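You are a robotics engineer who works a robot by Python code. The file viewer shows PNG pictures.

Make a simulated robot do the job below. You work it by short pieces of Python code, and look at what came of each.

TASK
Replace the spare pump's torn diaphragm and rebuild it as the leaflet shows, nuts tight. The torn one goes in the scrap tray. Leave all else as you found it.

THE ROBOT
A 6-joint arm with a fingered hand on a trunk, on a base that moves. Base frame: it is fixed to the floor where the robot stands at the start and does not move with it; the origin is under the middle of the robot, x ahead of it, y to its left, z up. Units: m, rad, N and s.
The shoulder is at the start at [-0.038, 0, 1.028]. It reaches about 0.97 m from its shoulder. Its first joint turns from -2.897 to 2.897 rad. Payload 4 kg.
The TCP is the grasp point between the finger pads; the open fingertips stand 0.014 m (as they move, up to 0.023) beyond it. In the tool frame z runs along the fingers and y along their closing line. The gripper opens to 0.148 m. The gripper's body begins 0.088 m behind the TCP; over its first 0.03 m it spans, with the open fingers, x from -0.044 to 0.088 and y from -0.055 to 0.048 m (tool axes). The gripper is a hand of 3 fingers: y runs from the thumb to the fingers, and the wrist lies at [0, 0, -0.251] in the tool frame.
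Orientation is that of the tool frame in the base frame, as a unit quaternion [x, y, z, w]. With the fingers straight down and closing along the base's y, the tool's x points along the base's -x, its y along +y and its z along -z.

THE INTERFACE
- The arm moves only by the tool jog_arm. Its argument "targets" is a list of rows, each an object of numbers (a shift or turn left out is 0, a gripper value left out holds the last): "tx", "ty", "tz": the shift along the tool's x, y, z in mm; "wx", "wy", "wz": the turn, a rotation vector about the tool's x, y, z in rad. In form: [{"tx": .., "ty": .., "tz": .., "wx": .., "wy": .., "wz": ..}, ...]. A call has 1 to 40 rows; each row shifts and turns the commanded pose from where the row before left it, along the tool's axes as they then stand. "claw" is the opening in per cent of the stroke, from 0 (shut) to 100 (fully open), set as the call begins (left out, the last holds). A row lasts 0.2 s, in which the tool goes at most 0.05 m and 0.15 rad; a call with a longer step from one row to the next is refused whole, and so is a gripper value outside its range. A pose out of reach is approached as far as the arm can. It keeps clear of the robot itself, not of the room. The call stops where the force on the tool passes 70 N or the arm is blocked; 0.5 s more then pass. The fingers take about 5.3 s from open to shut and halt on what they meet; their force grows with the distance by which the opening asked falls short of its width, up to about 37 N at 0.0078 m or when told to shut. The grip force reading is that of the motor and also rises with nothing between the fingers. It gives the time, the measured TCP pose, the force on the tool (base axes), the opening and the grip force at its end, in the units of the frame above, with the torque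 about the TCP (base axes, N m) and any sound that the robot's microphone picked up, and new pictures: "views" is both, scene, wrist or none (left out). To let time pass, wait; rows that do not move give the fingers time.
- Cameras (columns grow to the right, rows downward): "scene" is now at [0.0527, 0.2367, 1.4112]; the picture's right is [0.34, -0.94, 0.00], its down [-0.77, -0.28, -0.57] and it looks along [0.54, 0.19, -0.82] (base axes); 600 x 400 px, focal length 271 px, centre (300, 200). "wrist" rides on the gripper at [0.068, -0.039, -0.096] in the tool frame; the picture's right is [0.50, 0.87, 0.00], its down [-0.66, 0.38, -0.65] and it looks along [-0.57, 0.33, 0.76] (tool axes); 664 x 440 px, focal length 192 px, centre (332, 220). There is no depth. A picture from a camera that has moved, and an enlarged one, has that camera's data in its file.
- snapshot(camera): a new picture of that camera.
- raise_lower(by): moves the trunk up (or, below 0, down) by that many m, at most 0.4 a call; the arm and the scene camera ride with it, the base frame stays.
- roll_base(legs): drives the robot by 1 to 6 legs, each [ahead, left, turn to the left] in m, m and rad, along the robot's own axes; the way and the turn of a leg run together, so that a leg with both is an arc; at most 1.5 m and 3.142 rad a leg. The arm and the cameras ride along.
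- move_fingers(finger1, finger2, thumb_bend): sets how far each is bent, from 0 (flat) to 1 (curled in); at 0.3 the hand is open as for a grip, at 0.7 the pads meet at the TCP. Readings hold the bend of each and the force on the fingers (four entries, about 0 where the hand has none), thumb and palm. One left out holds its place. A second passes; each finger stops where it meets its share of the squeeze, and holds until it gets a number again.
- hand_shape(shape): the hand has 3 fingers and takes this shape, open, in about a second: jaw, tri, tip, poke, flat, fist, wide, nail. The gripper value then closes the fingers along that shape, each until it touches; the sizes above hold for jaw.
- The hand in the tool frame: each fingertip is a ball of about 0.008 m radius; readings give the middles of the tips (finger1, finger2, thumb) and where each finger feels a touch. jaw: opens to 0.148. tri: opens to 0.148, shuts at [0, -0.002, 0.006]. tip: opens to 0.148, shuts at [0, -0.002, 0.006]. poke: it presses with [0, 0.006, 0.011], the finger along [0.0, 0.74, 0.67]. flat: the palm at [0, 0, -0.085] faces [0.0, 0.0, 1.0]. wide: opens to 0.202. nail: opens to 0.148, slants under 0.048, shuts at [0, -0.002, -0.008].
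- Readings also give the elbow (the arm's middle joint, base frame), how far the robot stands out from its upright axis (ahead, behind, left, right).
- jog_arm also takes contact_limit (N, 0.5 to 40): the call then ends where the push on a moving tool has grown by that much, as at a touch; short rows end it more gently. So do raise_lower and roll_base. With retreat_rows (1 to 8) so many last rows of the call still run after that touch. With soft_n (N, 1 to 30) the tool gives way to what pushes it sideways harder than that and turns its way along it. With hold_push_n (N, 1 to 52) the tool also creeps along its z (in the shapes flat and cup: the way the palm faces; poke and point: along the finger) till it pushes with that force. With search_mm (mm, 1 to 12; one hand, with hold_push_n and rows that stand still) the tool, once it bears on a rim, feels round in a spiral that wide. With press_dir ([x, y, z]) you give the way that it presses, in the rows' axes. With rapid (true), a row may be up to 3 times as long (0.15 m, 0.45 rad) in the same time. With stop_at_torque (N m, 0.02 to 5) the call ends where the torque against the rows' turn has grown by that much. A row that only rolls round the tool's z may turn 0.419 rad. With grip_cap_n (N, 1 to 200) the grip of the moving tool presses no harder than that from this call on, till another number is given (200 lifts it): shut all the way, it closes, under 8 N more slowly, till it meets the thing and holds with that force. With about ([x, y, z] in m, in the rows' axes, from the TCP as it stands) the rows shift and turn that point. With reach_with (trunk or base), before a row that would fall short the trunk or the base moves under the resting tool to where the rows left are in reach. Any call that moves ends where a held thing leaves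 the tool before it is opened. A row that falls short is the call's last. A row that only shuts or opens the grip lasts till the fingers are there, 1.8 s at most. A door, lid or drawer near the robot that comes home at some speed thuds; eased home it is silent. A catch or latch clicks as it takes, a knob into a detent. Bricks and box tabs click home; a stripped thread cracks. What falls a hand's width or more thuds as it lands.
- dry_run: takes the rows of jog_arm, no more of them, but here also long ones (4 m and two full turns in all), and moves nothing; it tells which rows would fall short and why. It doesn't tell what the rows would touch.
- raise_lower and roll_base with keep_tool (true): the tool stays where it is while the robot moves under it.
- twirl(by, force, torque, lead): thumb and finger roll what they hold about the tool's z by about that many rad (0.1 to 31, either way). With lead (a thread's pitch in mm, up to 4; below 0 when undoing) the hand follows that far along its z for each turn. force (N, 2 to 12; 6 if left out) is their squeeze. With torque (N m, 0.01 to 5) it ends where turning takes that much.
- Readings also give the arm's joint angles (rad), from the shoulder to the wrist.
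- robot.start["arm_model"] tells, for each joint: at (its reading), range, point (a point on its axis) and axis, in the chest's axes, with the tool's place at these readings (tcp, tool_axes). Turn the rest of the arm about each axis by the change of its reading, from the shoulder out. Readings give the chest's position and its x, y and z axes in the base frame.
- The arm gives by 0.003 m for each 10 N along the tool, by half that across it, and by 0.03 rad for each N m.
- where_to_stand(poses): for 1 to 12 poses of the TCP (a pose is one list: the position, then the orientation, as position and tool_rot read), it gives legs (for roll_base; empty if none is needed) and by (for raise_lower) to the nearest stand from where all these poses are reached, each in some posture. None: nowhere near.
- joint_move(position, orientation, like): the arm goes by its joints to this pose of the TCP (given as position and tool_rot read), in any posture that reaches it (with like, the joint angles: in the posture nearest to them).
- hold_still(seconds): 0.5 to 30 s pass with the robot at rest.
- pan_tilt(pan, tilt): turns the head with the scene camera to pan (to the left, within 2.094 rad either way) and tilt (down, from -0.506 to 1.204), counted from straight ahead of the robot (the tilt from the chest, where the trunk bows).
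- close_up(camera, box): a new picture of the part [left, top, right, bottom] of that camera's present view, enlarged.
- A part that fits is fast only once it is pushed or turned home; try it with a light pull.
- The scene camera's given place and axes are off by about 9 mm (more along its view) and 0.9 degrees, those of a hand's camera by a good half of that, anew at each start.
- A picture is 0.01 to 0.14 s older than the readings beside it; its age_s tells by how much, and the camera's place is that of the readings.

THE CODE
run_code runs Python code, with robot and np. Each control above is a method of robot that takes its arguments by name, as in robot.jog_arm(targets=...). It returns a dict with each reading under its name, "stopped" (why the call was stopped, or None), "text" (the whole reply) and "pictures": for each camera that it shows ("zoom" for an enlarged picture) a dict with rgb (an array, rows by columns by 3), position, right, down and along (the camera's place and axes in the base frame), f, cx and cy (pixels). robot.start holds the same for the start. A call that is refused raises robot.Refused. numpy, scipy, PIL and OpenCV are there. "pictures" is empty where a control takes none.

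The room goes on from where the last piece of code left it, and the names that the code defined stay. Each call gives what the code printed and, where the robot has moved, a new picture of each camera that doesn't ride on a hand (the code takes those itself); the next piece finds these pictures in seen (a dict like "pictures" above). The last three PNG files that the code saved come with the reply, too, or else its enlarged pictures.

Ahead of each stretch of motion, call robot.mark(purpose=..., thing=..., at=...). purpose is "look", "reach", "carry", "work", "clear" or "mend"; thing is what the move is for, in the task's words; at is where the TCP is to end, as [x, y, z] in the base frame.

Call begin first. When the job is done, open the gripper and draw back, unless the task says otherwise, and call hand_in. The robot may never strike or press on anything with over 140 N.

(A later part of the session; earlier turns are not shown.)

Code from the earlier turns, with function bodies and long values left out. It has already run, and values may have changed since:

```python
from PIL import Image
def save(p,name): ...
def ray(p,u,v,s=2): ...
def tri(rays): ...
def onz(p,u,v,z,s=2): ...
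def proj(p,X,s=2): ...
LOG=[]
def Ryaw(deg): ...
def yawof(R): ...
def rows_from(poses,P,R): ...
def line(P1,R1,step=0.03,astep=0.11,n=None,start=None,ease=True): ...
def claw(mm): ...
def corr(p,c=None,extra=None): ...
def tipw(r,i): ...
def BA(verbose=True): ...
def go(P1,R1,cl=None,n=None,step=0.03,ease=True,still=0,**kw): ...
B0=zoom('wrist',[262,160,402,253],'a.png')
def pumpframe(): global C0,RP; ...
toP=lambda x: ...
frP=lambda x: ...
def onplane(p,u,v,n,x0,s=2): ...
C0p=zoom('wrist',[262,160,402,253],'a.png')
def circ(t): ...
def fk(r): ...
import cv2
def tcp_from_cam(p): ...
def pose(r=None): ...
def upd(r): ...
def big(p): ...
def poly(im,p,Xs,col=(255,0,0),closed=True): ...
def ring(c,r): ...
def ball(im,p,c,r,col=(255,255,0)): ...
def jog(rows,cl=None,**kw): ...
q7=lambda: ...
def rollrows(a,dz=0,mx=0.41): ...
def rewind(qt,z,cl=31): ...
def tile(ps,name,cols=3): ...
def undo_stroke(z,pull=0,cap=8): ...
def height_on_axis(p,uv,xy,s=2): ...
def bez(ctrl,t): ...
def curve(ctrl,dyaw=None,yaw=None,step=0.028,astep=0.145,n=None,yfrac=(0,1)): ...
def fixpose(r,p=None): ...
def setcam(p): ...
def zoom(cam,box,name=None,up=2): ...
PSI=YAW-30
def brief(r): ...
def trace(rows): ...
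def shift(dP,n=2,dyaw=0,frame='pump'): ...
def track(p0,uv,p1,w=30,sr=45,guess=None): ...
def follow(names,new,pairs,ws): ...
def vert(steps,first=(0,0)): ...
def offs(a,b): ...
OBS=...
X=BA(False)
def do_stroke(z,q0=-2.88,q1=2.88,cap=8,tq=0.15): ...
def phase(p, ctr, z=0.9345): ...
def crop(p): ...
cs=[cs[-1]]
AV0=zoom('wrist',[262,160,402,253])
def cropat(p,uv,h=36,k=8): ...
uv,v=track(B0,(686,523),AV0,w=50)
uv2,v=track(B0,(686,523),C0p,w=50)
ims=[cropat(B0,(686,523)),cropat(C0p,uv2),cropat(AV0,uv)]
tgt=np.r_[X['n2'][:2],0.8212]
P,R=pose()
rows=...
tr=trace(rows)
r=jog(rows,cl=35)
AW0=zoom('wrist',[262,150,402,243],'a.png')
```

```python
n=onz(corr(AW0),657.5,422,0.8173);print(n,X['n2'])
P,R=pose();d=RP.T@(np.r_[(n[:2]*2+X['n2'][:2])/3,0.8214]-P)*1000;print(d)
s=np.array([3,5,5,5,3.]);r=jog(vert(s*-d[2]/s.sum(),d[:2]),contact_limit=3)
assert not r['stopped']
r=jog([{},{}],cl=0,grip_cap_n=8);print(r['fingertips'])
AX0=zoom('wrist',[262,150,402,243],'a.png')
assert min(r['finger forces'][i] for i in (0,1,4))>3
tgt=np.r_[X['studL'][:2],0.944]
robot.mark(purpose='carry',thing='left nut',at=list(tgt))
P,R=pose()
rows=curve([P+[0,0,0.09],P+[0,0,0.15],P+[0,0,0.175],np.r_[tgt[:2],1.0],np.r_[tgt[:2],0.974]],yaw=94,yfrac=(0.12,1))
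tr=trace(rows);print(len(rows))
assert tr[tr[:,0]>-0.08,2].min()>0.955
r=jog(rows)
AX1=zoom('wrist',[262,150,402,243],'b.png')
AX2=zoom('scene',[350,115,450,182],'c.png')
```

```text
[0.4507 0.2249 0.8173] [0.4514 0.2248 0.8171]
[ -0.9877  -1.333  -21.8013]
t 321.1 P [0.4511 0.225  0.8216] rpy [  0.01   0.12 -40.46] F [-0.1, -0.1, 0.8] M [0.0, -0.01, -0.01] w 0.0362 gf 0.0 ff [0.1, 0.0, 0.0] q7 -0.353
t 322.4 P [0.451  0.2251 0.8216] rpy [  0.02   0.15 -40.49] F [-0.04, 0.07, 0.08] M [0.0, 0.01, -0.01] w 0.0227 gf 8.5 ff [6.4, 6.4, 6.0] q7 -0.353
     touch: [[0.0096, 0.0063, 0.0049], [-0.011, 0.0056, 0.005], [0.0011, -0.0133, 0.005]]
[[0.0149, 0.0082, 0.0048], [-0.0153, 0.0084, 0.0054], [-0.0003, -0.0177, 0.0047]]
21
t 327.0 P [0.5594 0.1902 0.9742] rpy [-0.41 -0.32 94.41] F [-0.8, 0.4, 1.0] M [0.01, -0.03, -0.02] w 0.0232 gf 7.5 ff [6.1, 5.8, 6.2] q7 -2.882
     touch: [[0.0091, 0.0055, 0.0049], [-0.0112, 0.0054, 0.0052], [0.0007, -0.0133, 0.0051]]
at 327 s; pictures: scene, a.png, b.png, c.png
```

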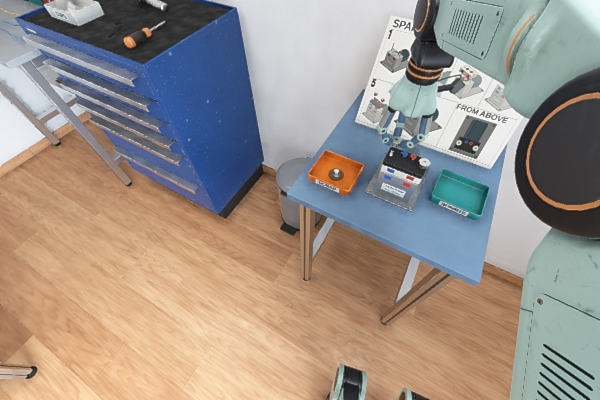

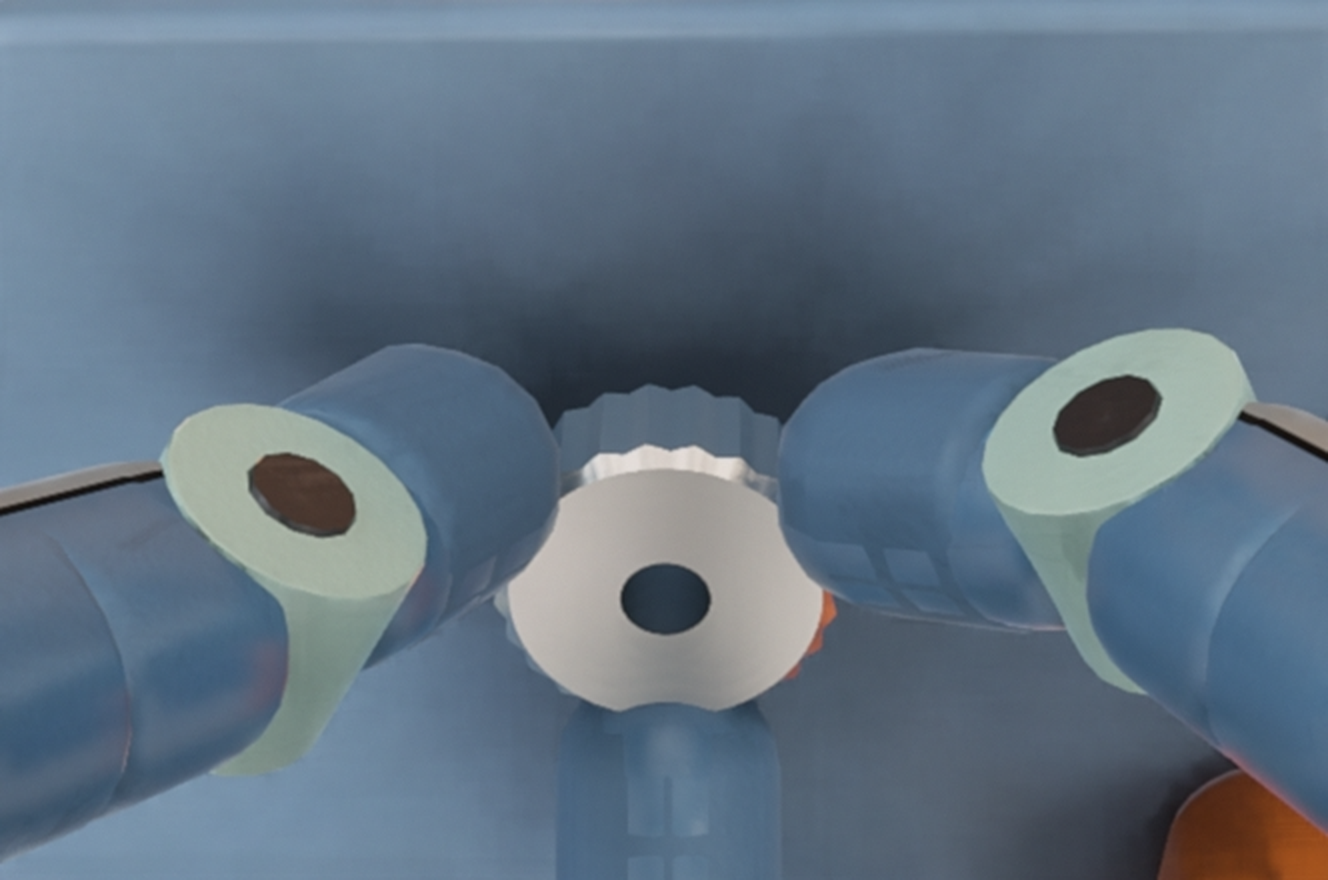

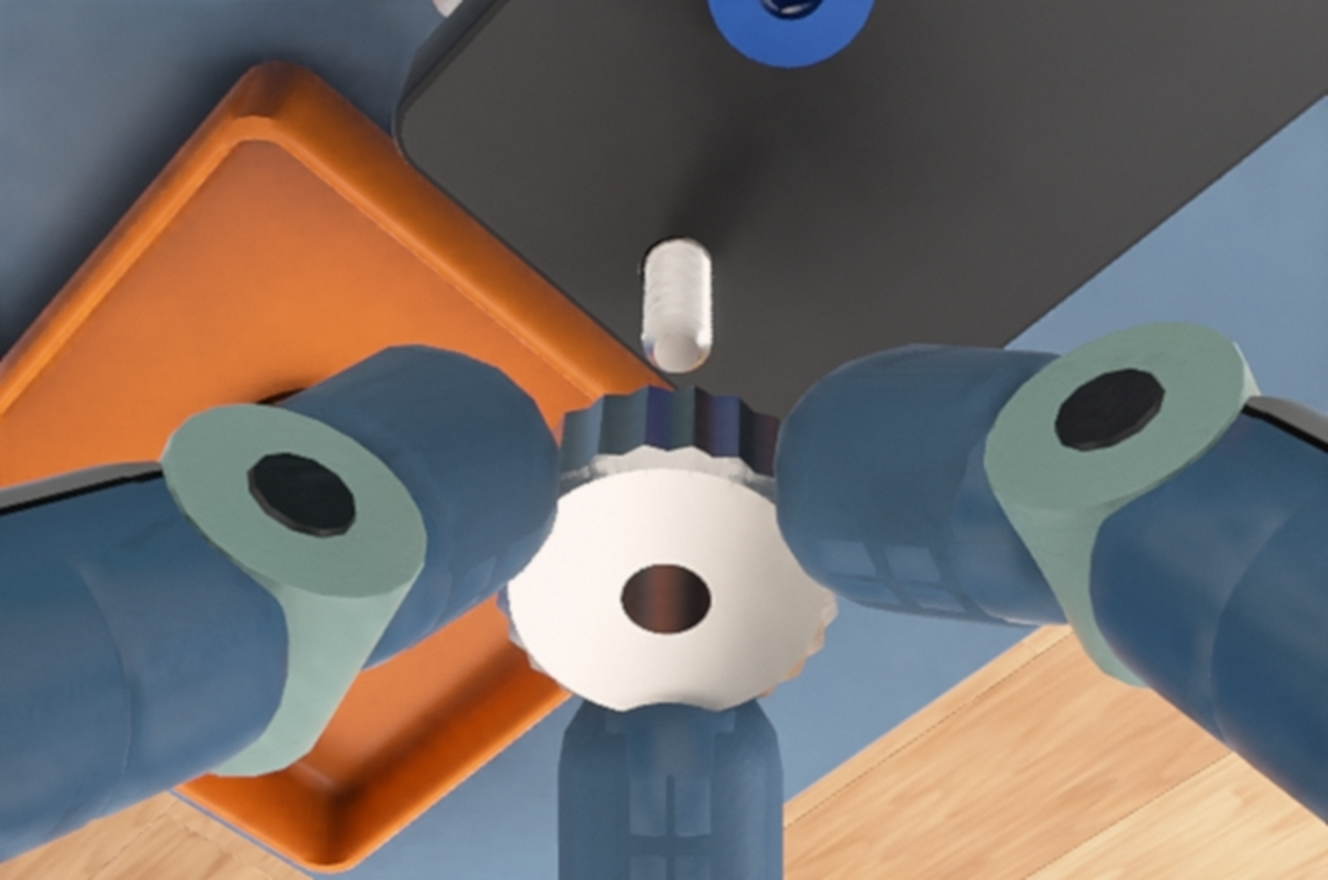

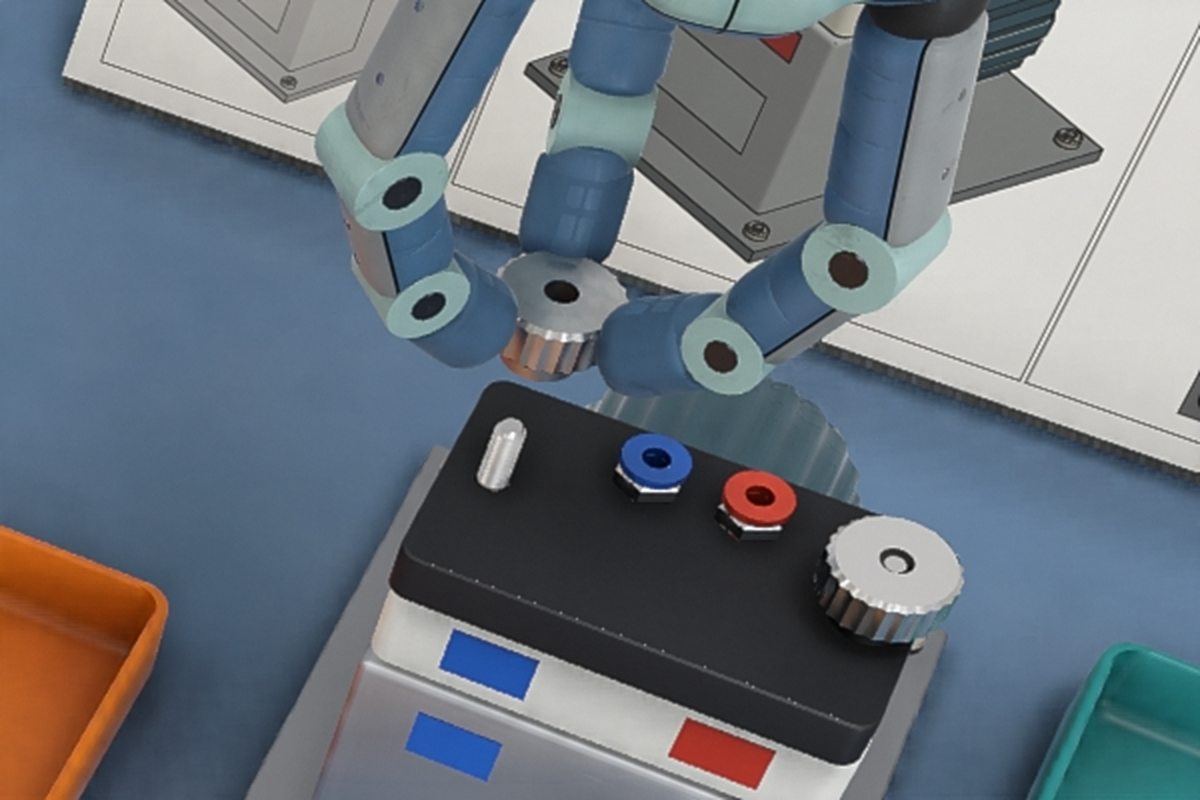

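```python
OBS+=[('studL',AX1,(676,353),1.5),('h2',AX1,(666,598),1),('h2',AX2,(561.5,291),1)]
X=BA(False)
print(toP(X['h2']),toP(X['studL']),toP(pose()[0]))
d=(toP(X['studL'])-toP(X['h2']))*1000
gap=-d[2]-16;print(d,gap)
assert np.abs(d[:2]).max()<3
r=jog(vert(np.array([0.25,0.45,0.3])*(gap-2.5),d[:2]))
AY1=zoom('wrist',[262,150,402,243],'a.png')
AY2=zoom('scene',[350,115,450,182])
u1,v1=track(AX1,(666,598),AY1,w=60)
u2,v2=track(AX2,(561.5,291),AY2,w=26,guess=proj(corr(AY2),X['studL']+[0,0,0.0185]))
h=tri([ray(corr(AY1),*u1),ray(corr(AY2),*u2)]);print(v1,v2,toP(h[0]),h[1])
d=(toP(X['studL'])-toP(h[0]))*1000;print(d)
if np.abs(d[:2]).max()<1.3 and min(v1,v2)>0.9:
    r=jog(vert([1.0,0.8,0.8,0.8,0.8,1.0,1.5,2,2,1.2]+[0.7]*8,d[:2]*0.6),contact_limit=2.5)
    AZ1=zoom('wrist',[277,175,387,248],'b.png')
    AZ2=zoom('scene',[350,115,450,182],'c.png')
    uv,v=track(AX2,(561.5,291),AZ2,w=26,guess=proj(corr(AZ2),X['studL']+[0,0,0.005]));print(uv,v,toP(height_on_axis(AZ2,uv,X['studL'])))
```

```text
[0.0005 0.0381 0.9704] [-0.      0.0379  0.9354] [-0.0001  0.0376  0.9742]
[ -0.5375  -0.2285 -34.9846] 18.984646106900996
t 328.0 P [0.5582 0.1897 0.9586] rpy [-0.51 -0.35 94.22] F [0.3, -1.6, 0.0] M [0.02, 0.01, -0.03] w 0.0227 gf 8.3 ff [5.9, 6.1, 6.8] q7 -2.876
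     touch: [[0.0097, 0.0059, 0.0051], [-0.0105, 0.0046, 0.0051], [0.001, -0.0135, 0.0053]]
1.0 0.99 [-0.0009  0.0377  0.9547] [np.float64(0.21), np.float64(0.21)]
[  0.8481   0.2356 -19.2944]
t 331.8 P [0.5594 0.1903 0.9447] rpy [-0.57 -0.36 94.27] F [0.8, 0.1, -0.6] M [-0.02, 0.05, 0.01] w 0.0225 gf 7.8 ff [6.8, 6.9, 7.2] q7 -2.876
     touch: [[0.0098, 0.0061, 0.0042], [-0.0109, 0.0048, 0.0052], [0.0012, -0.0121, 0.0051]] | stopped in row 17: the force on the tool changed by as much as was asked; the commanded pose now lies on the row's line, as far along as the tool got
(np.float64(518.8469671817502), np.float64(407.05885688494163)) 0.98 [-0.0001  0.038   0.9405]
at 332 s; pictures: scene, a.png, b.png, c.png
```

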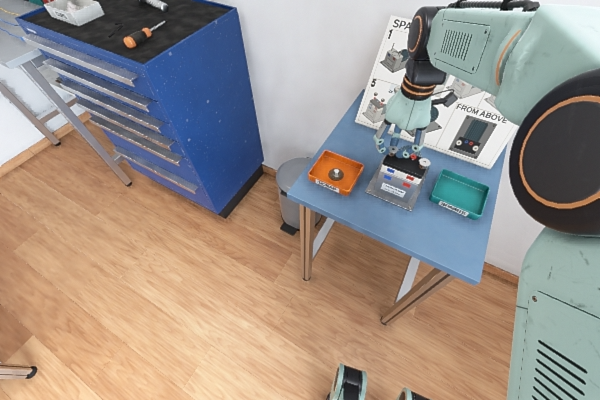

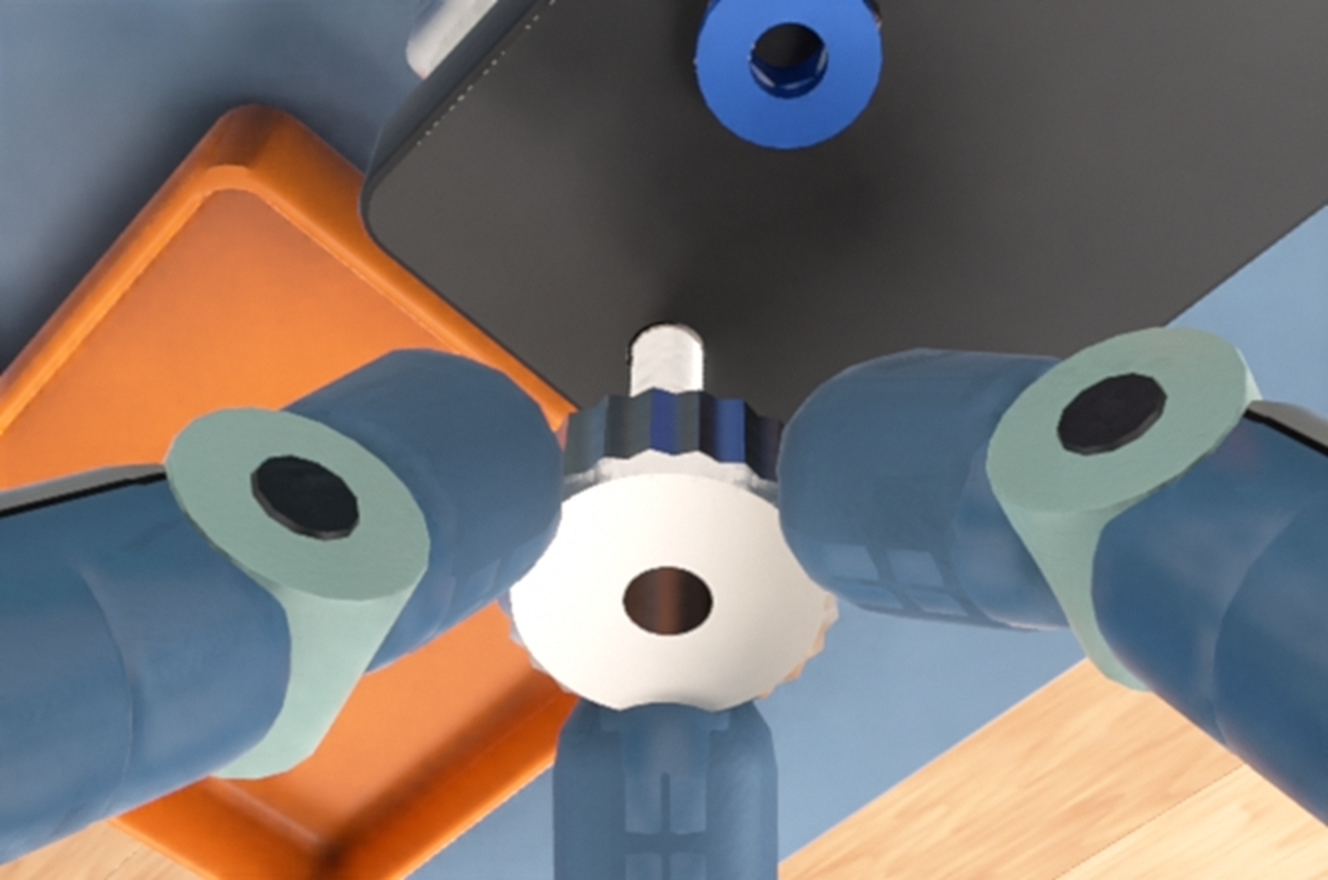

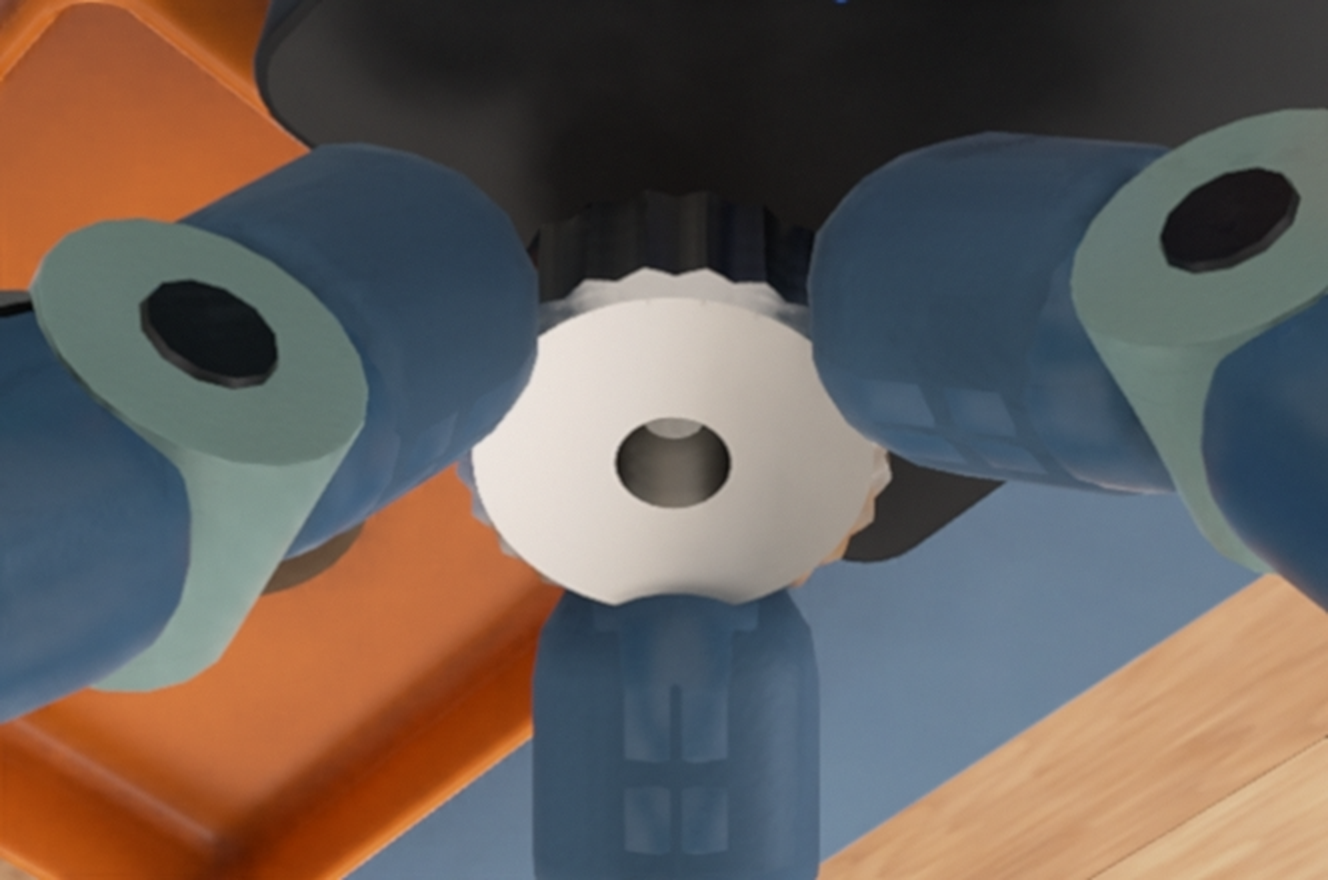

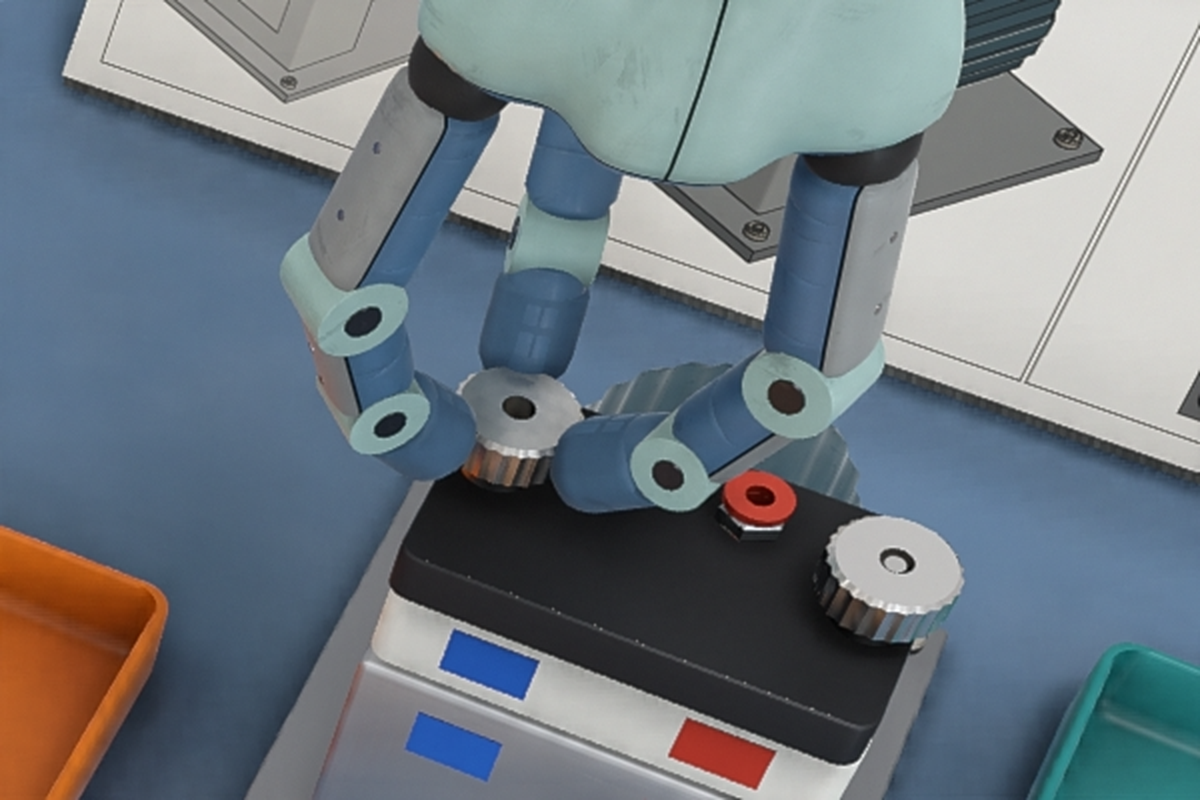

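```python
robot.mark(purpose='work',thing='left nut',at=list(np.r_[X['studL'][:2],0.939]))
r=jog(rollrows(2.88-q7(),dz=1.2),stop_at_torque=0.25)
ps=[zoom('wrist',[277,175,387,248])]
for i in range(3):
    if r['stopped'] or r['force'][2]>3.5: break
    r=do_stroke(0.9431)
    ps.append(zoom('wrist',[277,175,387,248]))
if not r['stopped'] and len(ps)==4:
    r=rewind(-2.4,0.9426)
    r=jog([{}],cl=0,grip_cap_n=10)
    ps.append(zoom('wrist',[277,175,387,248]))
    r=jog(rollrows(2.2-q7(),mx=0.2),stop_at_torque=0.1)
    ps.append(zoom('wrist',[277,175,387,248]))
tile(ps,'a.png',2)
```

```text
t 335.4 P [0.5595 0.1903 0.9432] rpy [ -0.4    0.22 124.52] F [-0.7, 0.1, -0.7] M [0.03, 0.04, 0.03] w 0.0239 gf 7.7 ff [6.5, 6.8, 7.1] q7 2.883
     touch: [[0.0102, 0.0062, 0.0044], [-0.0108, 0.0042, 0.005], [0.0012, -0.0129, 0.0055]]
t 339.6 P [0.5589 0.1899 0.9429] rpy [-0.27 -0.14 94.74] F [0.1, 0.2, 0.3] M [-0.01, 0.02, 0.01] w 0.0292 gf 0.1 ff [0.0, 0.0, 0.1] q7 -2.883
t 340.6 P [0.5599 0.1902 0.9426] rpy [-0.29 -0.2  94.52] F [0.26, 0.11, 0.1] M [-0.02, 0.02, 0.03] w 0.0186 gf 8.6 ff [7.1, 7.2, 8.1] q7 -2.88
     touch: [[0.0096, 0.006, 0.0057], [-0.0113, 0.0066, 0.0058], [0.0006, -0.0119, 0.0057]]
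t 344.8 P [0.5598 0.1901 0.9425] rpy [ -0.21  -0.07 124.73] F [2.1, 0.5, 0.1] M [-0.02, -0.01, 0.02] w 0.0182 gf 8.0 ff [6.3, 6.6, 8.3] q7 2.876
     touch: [[0.0099, 0.0056, 0.0058], [-0.0099, 0.006, 0.0054], [0.0012, -0.0112, 0.0057]]
t 349.8 P [0.5594 0.1904 0.9425] rpy [-0.18 -0.17 94.33] F [-0.1, -0.2, -0.2] M [0.03, -0.01, 0.0] w 0.0324 gf 0.0 ff [0.0, 0.1, 0.0] q7 -2.876
t 351.3 P [0.5596 0.1902 0.9423] rpy [-0.17 -0.15 94.34] F [0.74, -0.2, 0.39] M [0.01, 0.01, 0.06] w 0.0192 gf 7.8 ff [8.0, 6.6, 8.5] q7 -2.876
     touch: [[0.0102, 0.0066, 0.0061], [-0.0109, 0.0059, 0.0063], [0.0006, -0.0124, 0.0064]]
t 355.0 P [0.5595 0.1898 0.9416] rpy [ -0.35   0.16 124.38] F [1.7, 0.6, -0.4] M [-0.01, -0.03, 0.01] w 0.0194 gf 8.1 ff [7.7, 6.8, 8.7] q7 2.883
     touch: [[0.0101, 0.0063, 0.0061], [-0.0121, 0.005, 0.0046], [0.0013, -0.0121, 0.006]]
t 359.5 P [0.5595 0.1904 0.9448] rpy [-0.16 -0.27 94.99] F [0.1, 0.4, 0.5] M [-0.01, 0.01, -0.04] w 0.0304 gf 0.1 ff [0.0, 0.0, 0.0] q7 -2.889
t 360.4 P [0.5595 0.1904 0.9449] rpy [-0.17 -0.27 94.77] F [0.34, -0.04, 0.33] M [0.01, 0.01, 0.02] w 0.0214 gf 5.6 ff [3.2, 3.3, 4.5] q7 -2.885
     touch: [[0.0109, 0.0078, 0.0079], [-0.0113, 0.006, 0.0068], [0.0011, -0.0125, 0.007]]
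t 364.0 P [0.5591 0.1904 0.9439] rpy [ -0.3   -0.1  124.39] F [1.4, 1.9, 2.8] M [0.02, -0.03, 0.05] w 0.0211 gf 7.4 ff [5.8, 6.2, 8.6] q7 2.882
     touch: [[0.0108, 0.0055, 0.0066], [-0.0107, 0.0046, 0.007], [0.0017, -0.0117, 0.0079]]
t 368.0 P [0.5589 0.19   0.9412] rpy [-0.02 -0.09 67.2 ] F [0.3, -0.1, 0.2] M [0.02, 0.0, -0.01] w 0.0307 gf 0.2 ff [0.1, 0.0, 0.1] q7 -2.402
t 369.2 P [0.559  0.1904 0.9411] rpy [-0.04 -0.13 67.17] F [0.35, -0.14, 0.2] M [-0.04, 0.01, 0.05] w 0.0217 gf 10.1 ff [8.9, 8.2, 8.9] q7 -2.402
     touch: [[0.0096, 0.0066, 0.006], [-0.0105, 0.006, 0.0046], [0.0, -0.0122, 0.005]]
t 374.2 P [0.5604 0.1907 0.9403] rpy [   0.02    0.37 -159.17] F [1.1, 0.2, 0.3] M [0.06, -0.04, 0.14] w 0.0212 gf 9.5 ff [8.6, 11.1, 8.7] q7 1.55
     touch: [[0.0101, 0.0059, 0.0055], [-0.012, 0.0071, 0.0053], [-0.0003, -0.0124, 0.0063]] | stopped in row 22: the torque grew by the amount asked; the commanded pose is now the measured one
at 374 s; pictures: scene, a.png
```

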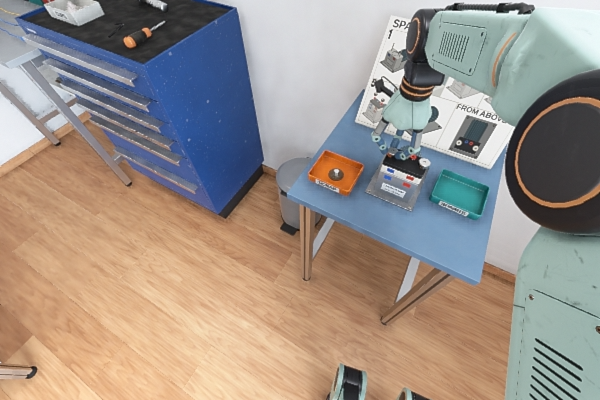

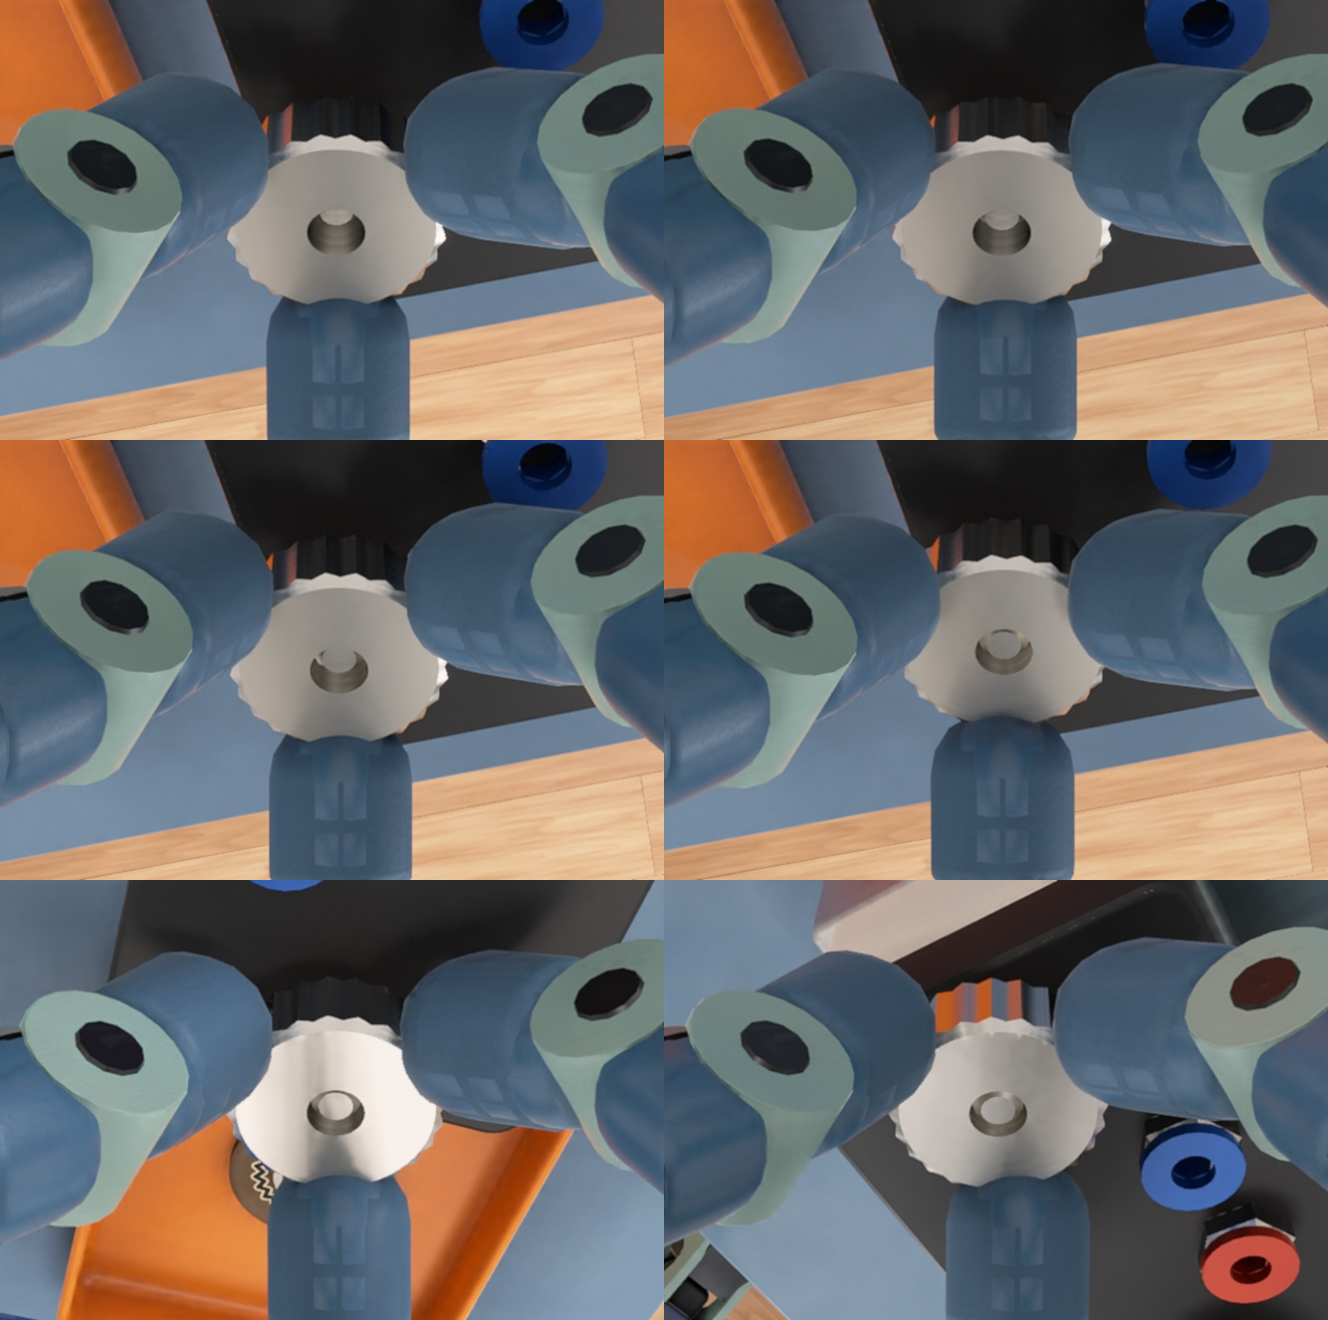

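```python
cs=[crop(ps[-1])]
r=jog([{},{}],cl=0,grip_cap_n=24);cs.append(crop(zoom('wrist',[277,175,387,248])))
r=jog([dict(wz=0.05)]*14,stop_at_torque=0.2);cs.append(crop(zoom('wrist',[277,175,387,248])))
Image.fromarray(np.hstack(cs)).save('a.png')
BA0=zoom('wrist',[262,160,402,253],'b.png')
```

```text
t 374.8 P [0.5611 0.191  0.9404] rpy [   0.02    0.41 -159.1 ] F [2.53, 0.85, -0.1] M [0.01, -0.01, 0.13] w 0.0213 gf 23.1 ff [19.7, 23.1, 20.6] q7 1.548
     touch: [[0.009, 0.0045, 0.0043], [-0.0124, 0.0079, 0.0052], [-0.0005, -0.0115, 0.0048]]
t 377.9 P [0.5623 0.1901 0.946 ] rpy [ -0.4    1.11 161.03] F [8.1, 0.6, 9.2] M [-0.01, -0.1, 0.12] w 0.0173 gf 24.1 ff [27.9, 0.0, 0.0] q7 2.248
     touch: [[0.0071, 0.0075, 0.0123], -, -]
at 378 s; pictures: scene, a.png, b.png
```

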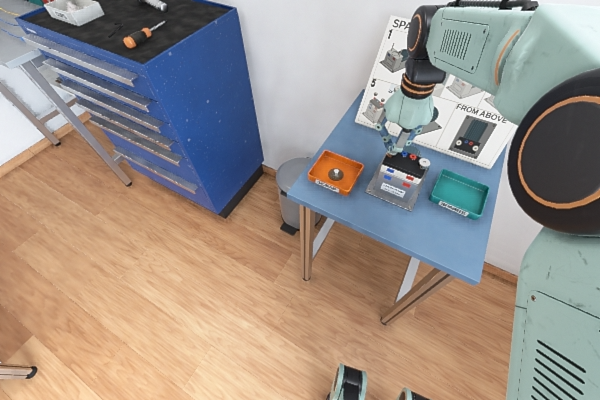

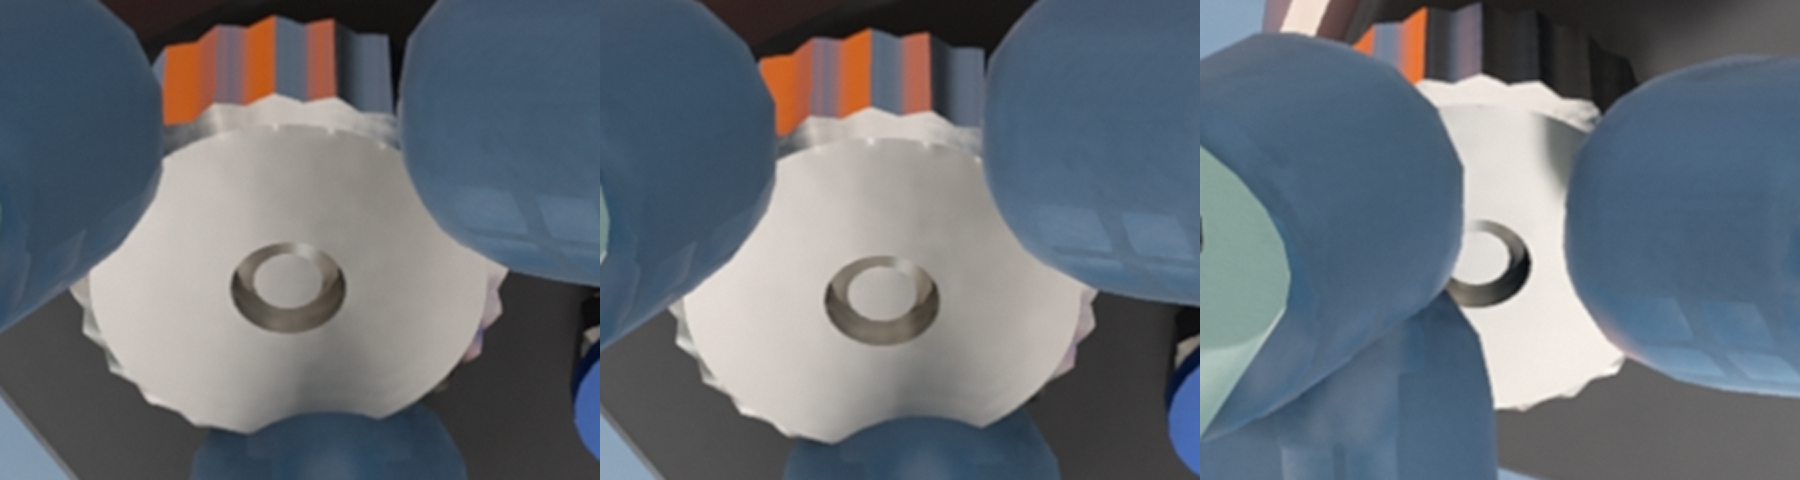

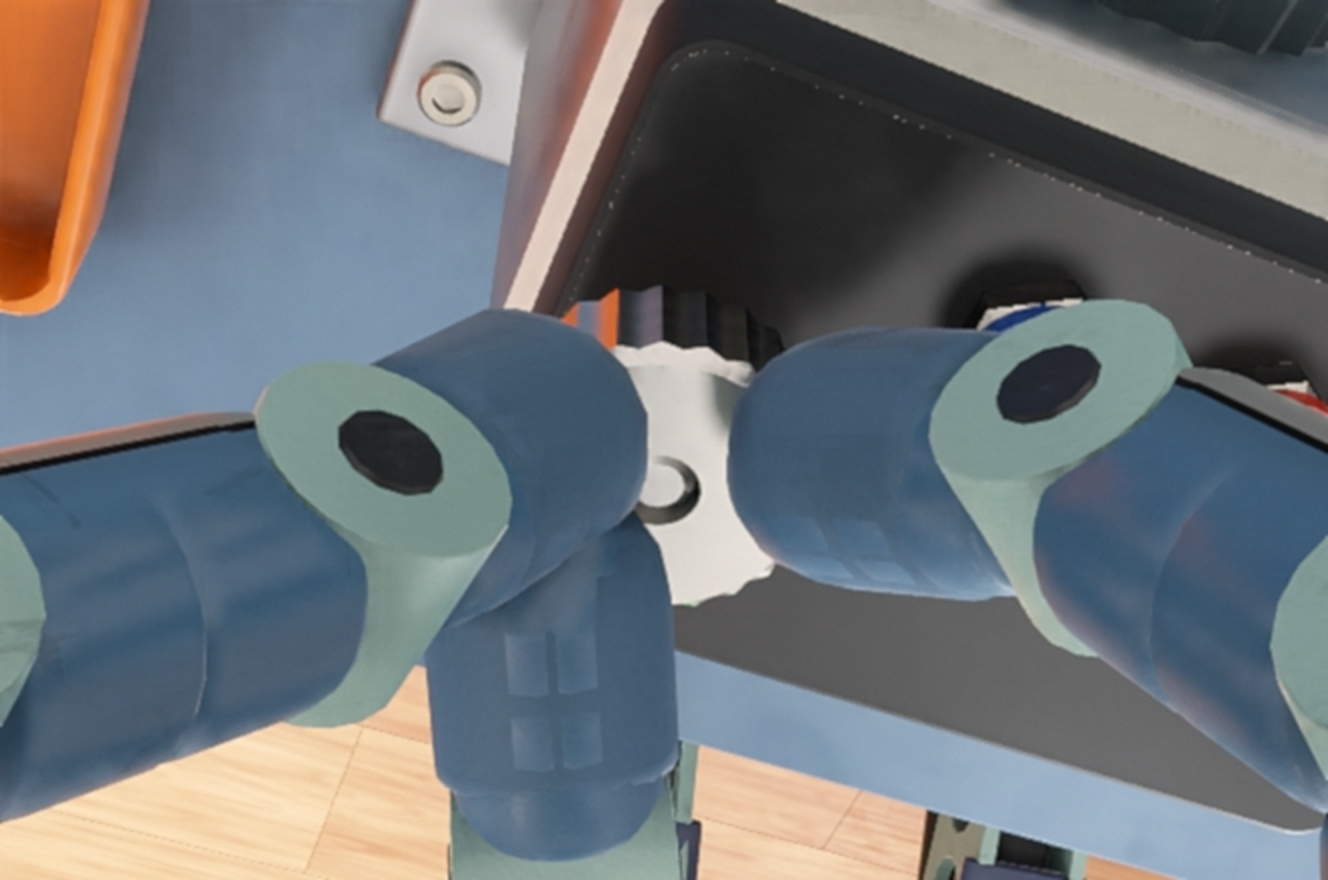

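```python
tgt=np.r_[X['studL'][:2],0.9372]
robot.mark(purpose='mend',thing='left nut',at=list(tgt))
r=jog([dict(tz=-3.5),{},{},{}],cl=32)
r=jog(curve([np.r_[tgt[:2],0.943]],yaw=-135))
BB0=zoom('wrist',[262,160,402,253],'a.png')
r=jog(line(tgt,Ryaw(-135),n=3),contact_limit=4)
BB1=zoom('wrist',[262,160,402,253],'b.png')
BB2=zoom('scene',[350,115,450,182],'c.png')
print(r['fingertips'])
```

```text
t 379.1 P [0.5595 0.1909 0.9444] rpy [ -0.06   0.47 160.77] F [1.75, -0.71, 1.77] M [-0.03, 0.01, -0.01] w 0.0329 gf 0.1 ff [0.0, 0.1, 0.0] q7 2.253
t 381.3 P [0.5597 0.1901 0.9431] rpy [  -0.11    0.12 -134.92] F [-0.4, 0.0, -0.3] M [0.0, 0.0, 0.0] w 0.0318 gf 0.1 ff [0.1, 0.0, 0.0] q7 1.124
t 382.4 P [0.5595 0.1902 0.9362] rpy [  -0.13    0.   -135.09] F [-0.2, 0.5, -0.2] M [0.03, 0.02, -0.01] w 0.0318 gf 0.2 ff [0.1, 0.0, 0.1] q7 1.127
[[0.0202, 0.0121, 0.0061], [-0.021, 0.0113, 0.0059], [0.0002, -0.0236, 0.0056]]
at 382 s; pictures: scene, a.png, b.png, c.png
```

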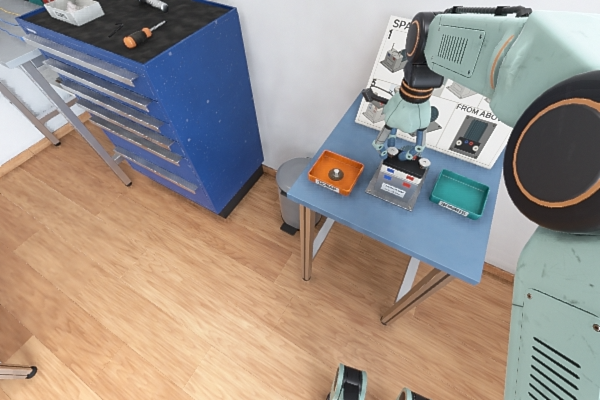

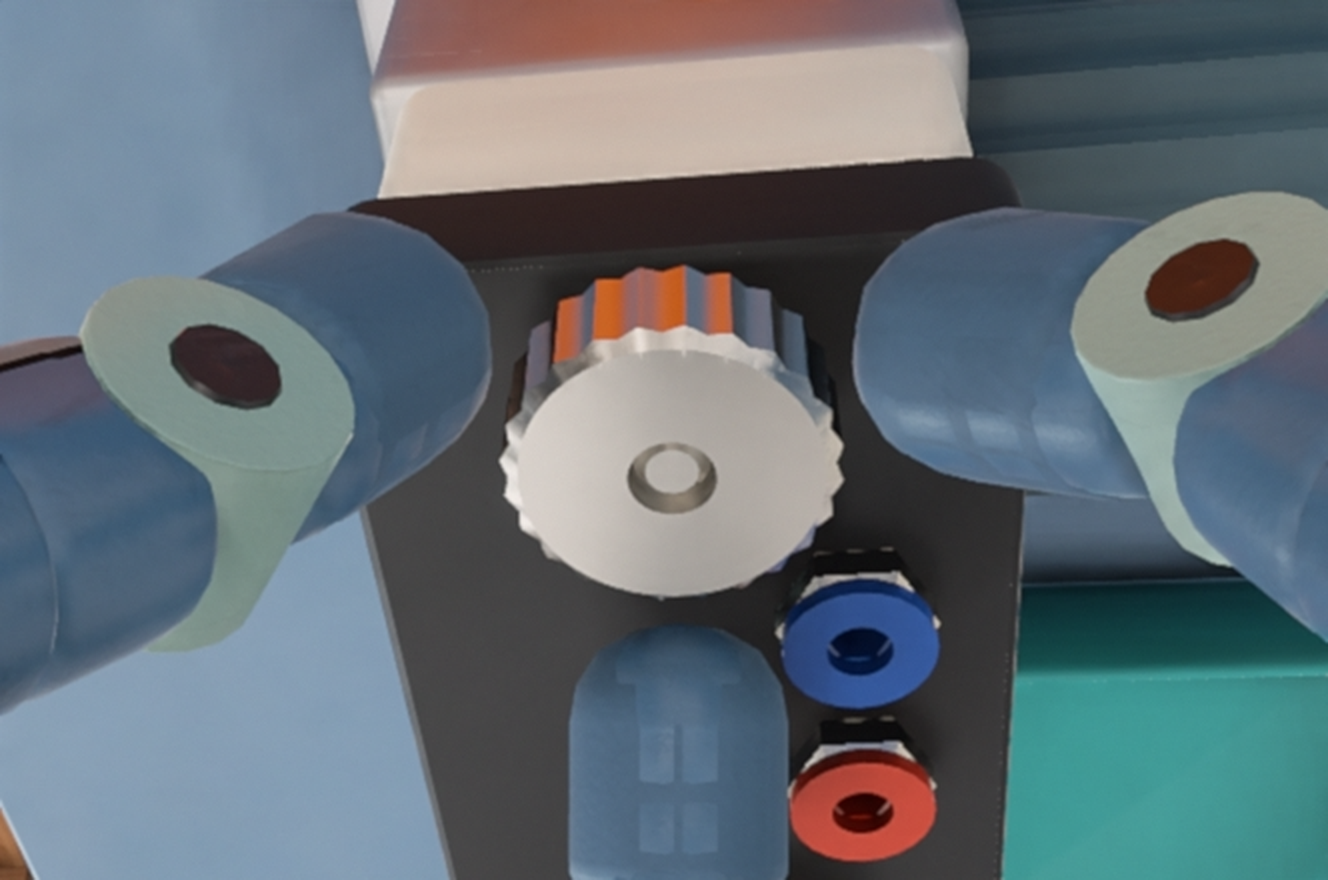

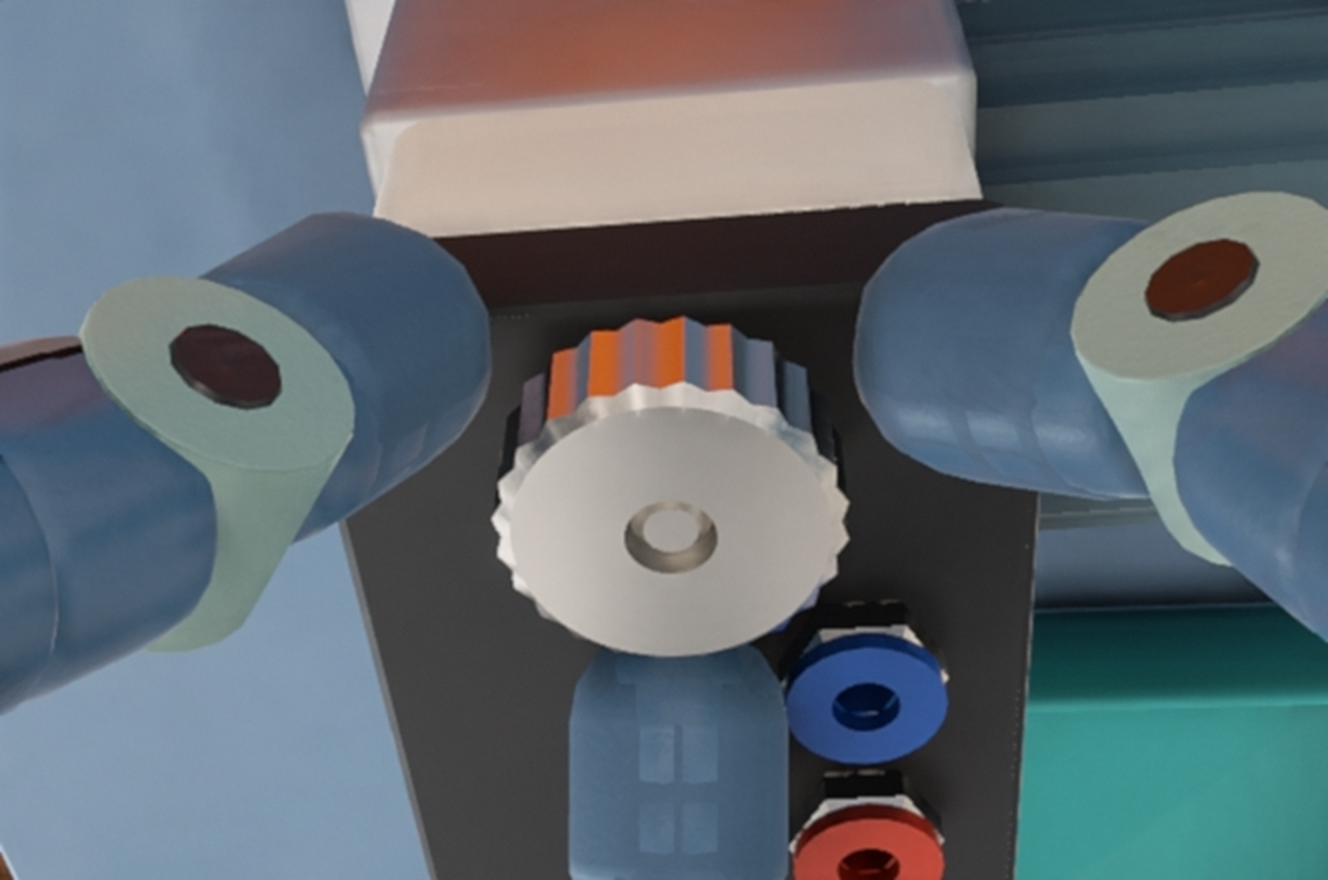

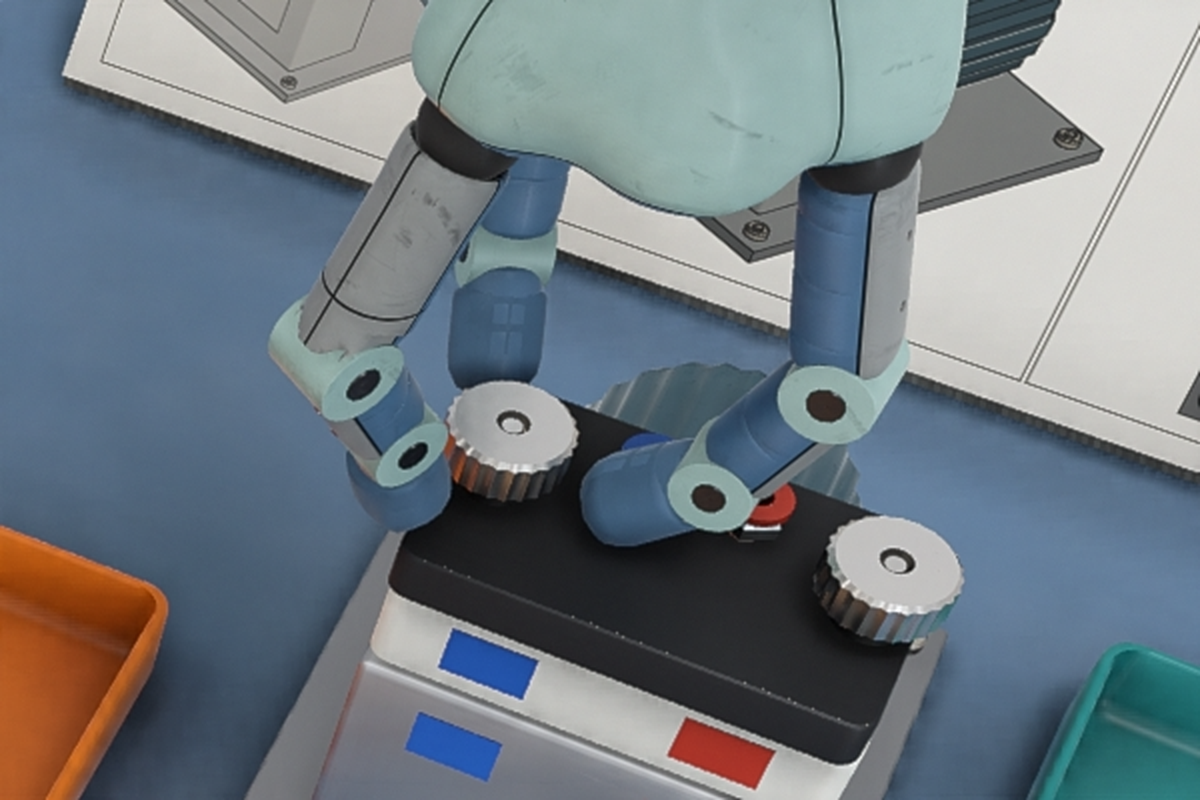

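```python
robot.mark(purpose='work',thing='left nut',at=list(pose()[0]))
r=jog([{},{},{}],cl=0,grip_cap_n=24);cs=[crop(zoom('wrist',[277,175,387,248]))]
if r['grip_force']<18: r=jog([{},{}],cl=0,grip_cap_n=25)
r=jog([dict(wz=0.04)]*10,stop_at_torque=0.32);cs.append(crop(zoom('wrist',[277,175,387,248])))
Image.fromarray(np.hstack(cs)).save('a.png')
```

```text
t 384.0 P [0.5592 0.1901 0.9356] rpy [  -0.17   -0.01 -134.96] F [-0.52, -0.23, 0.17] M [0.02, 0.02, 0.07] w 0.0217 gf 23.6 ff [19.9, 20.1, 21.8] q7 1.126
     touch: [[0.0111, 0.0059, 0.0059], [-0.0096, 0.0066, 0.0054], [0.0005, -0.0133, 0.005]]
t 386.6 P [0.5591 0.1905 0.936 ] rpy [   0.13   -0.28 -157.58] F [-0.2, -0.2, -1.0] M [-0.01, -0.01, 0.2] w 0.0218 gf 23.9 ff [20.6, 21.1, 21.4] q7 1.525
     touch: [[0.0125, 0.0042, 0.0049], [-0.0097, 0.0069, 0.005], [0.0001, -0.0116, 0.005]]
at 387 s; pictures: scene, a.png
```

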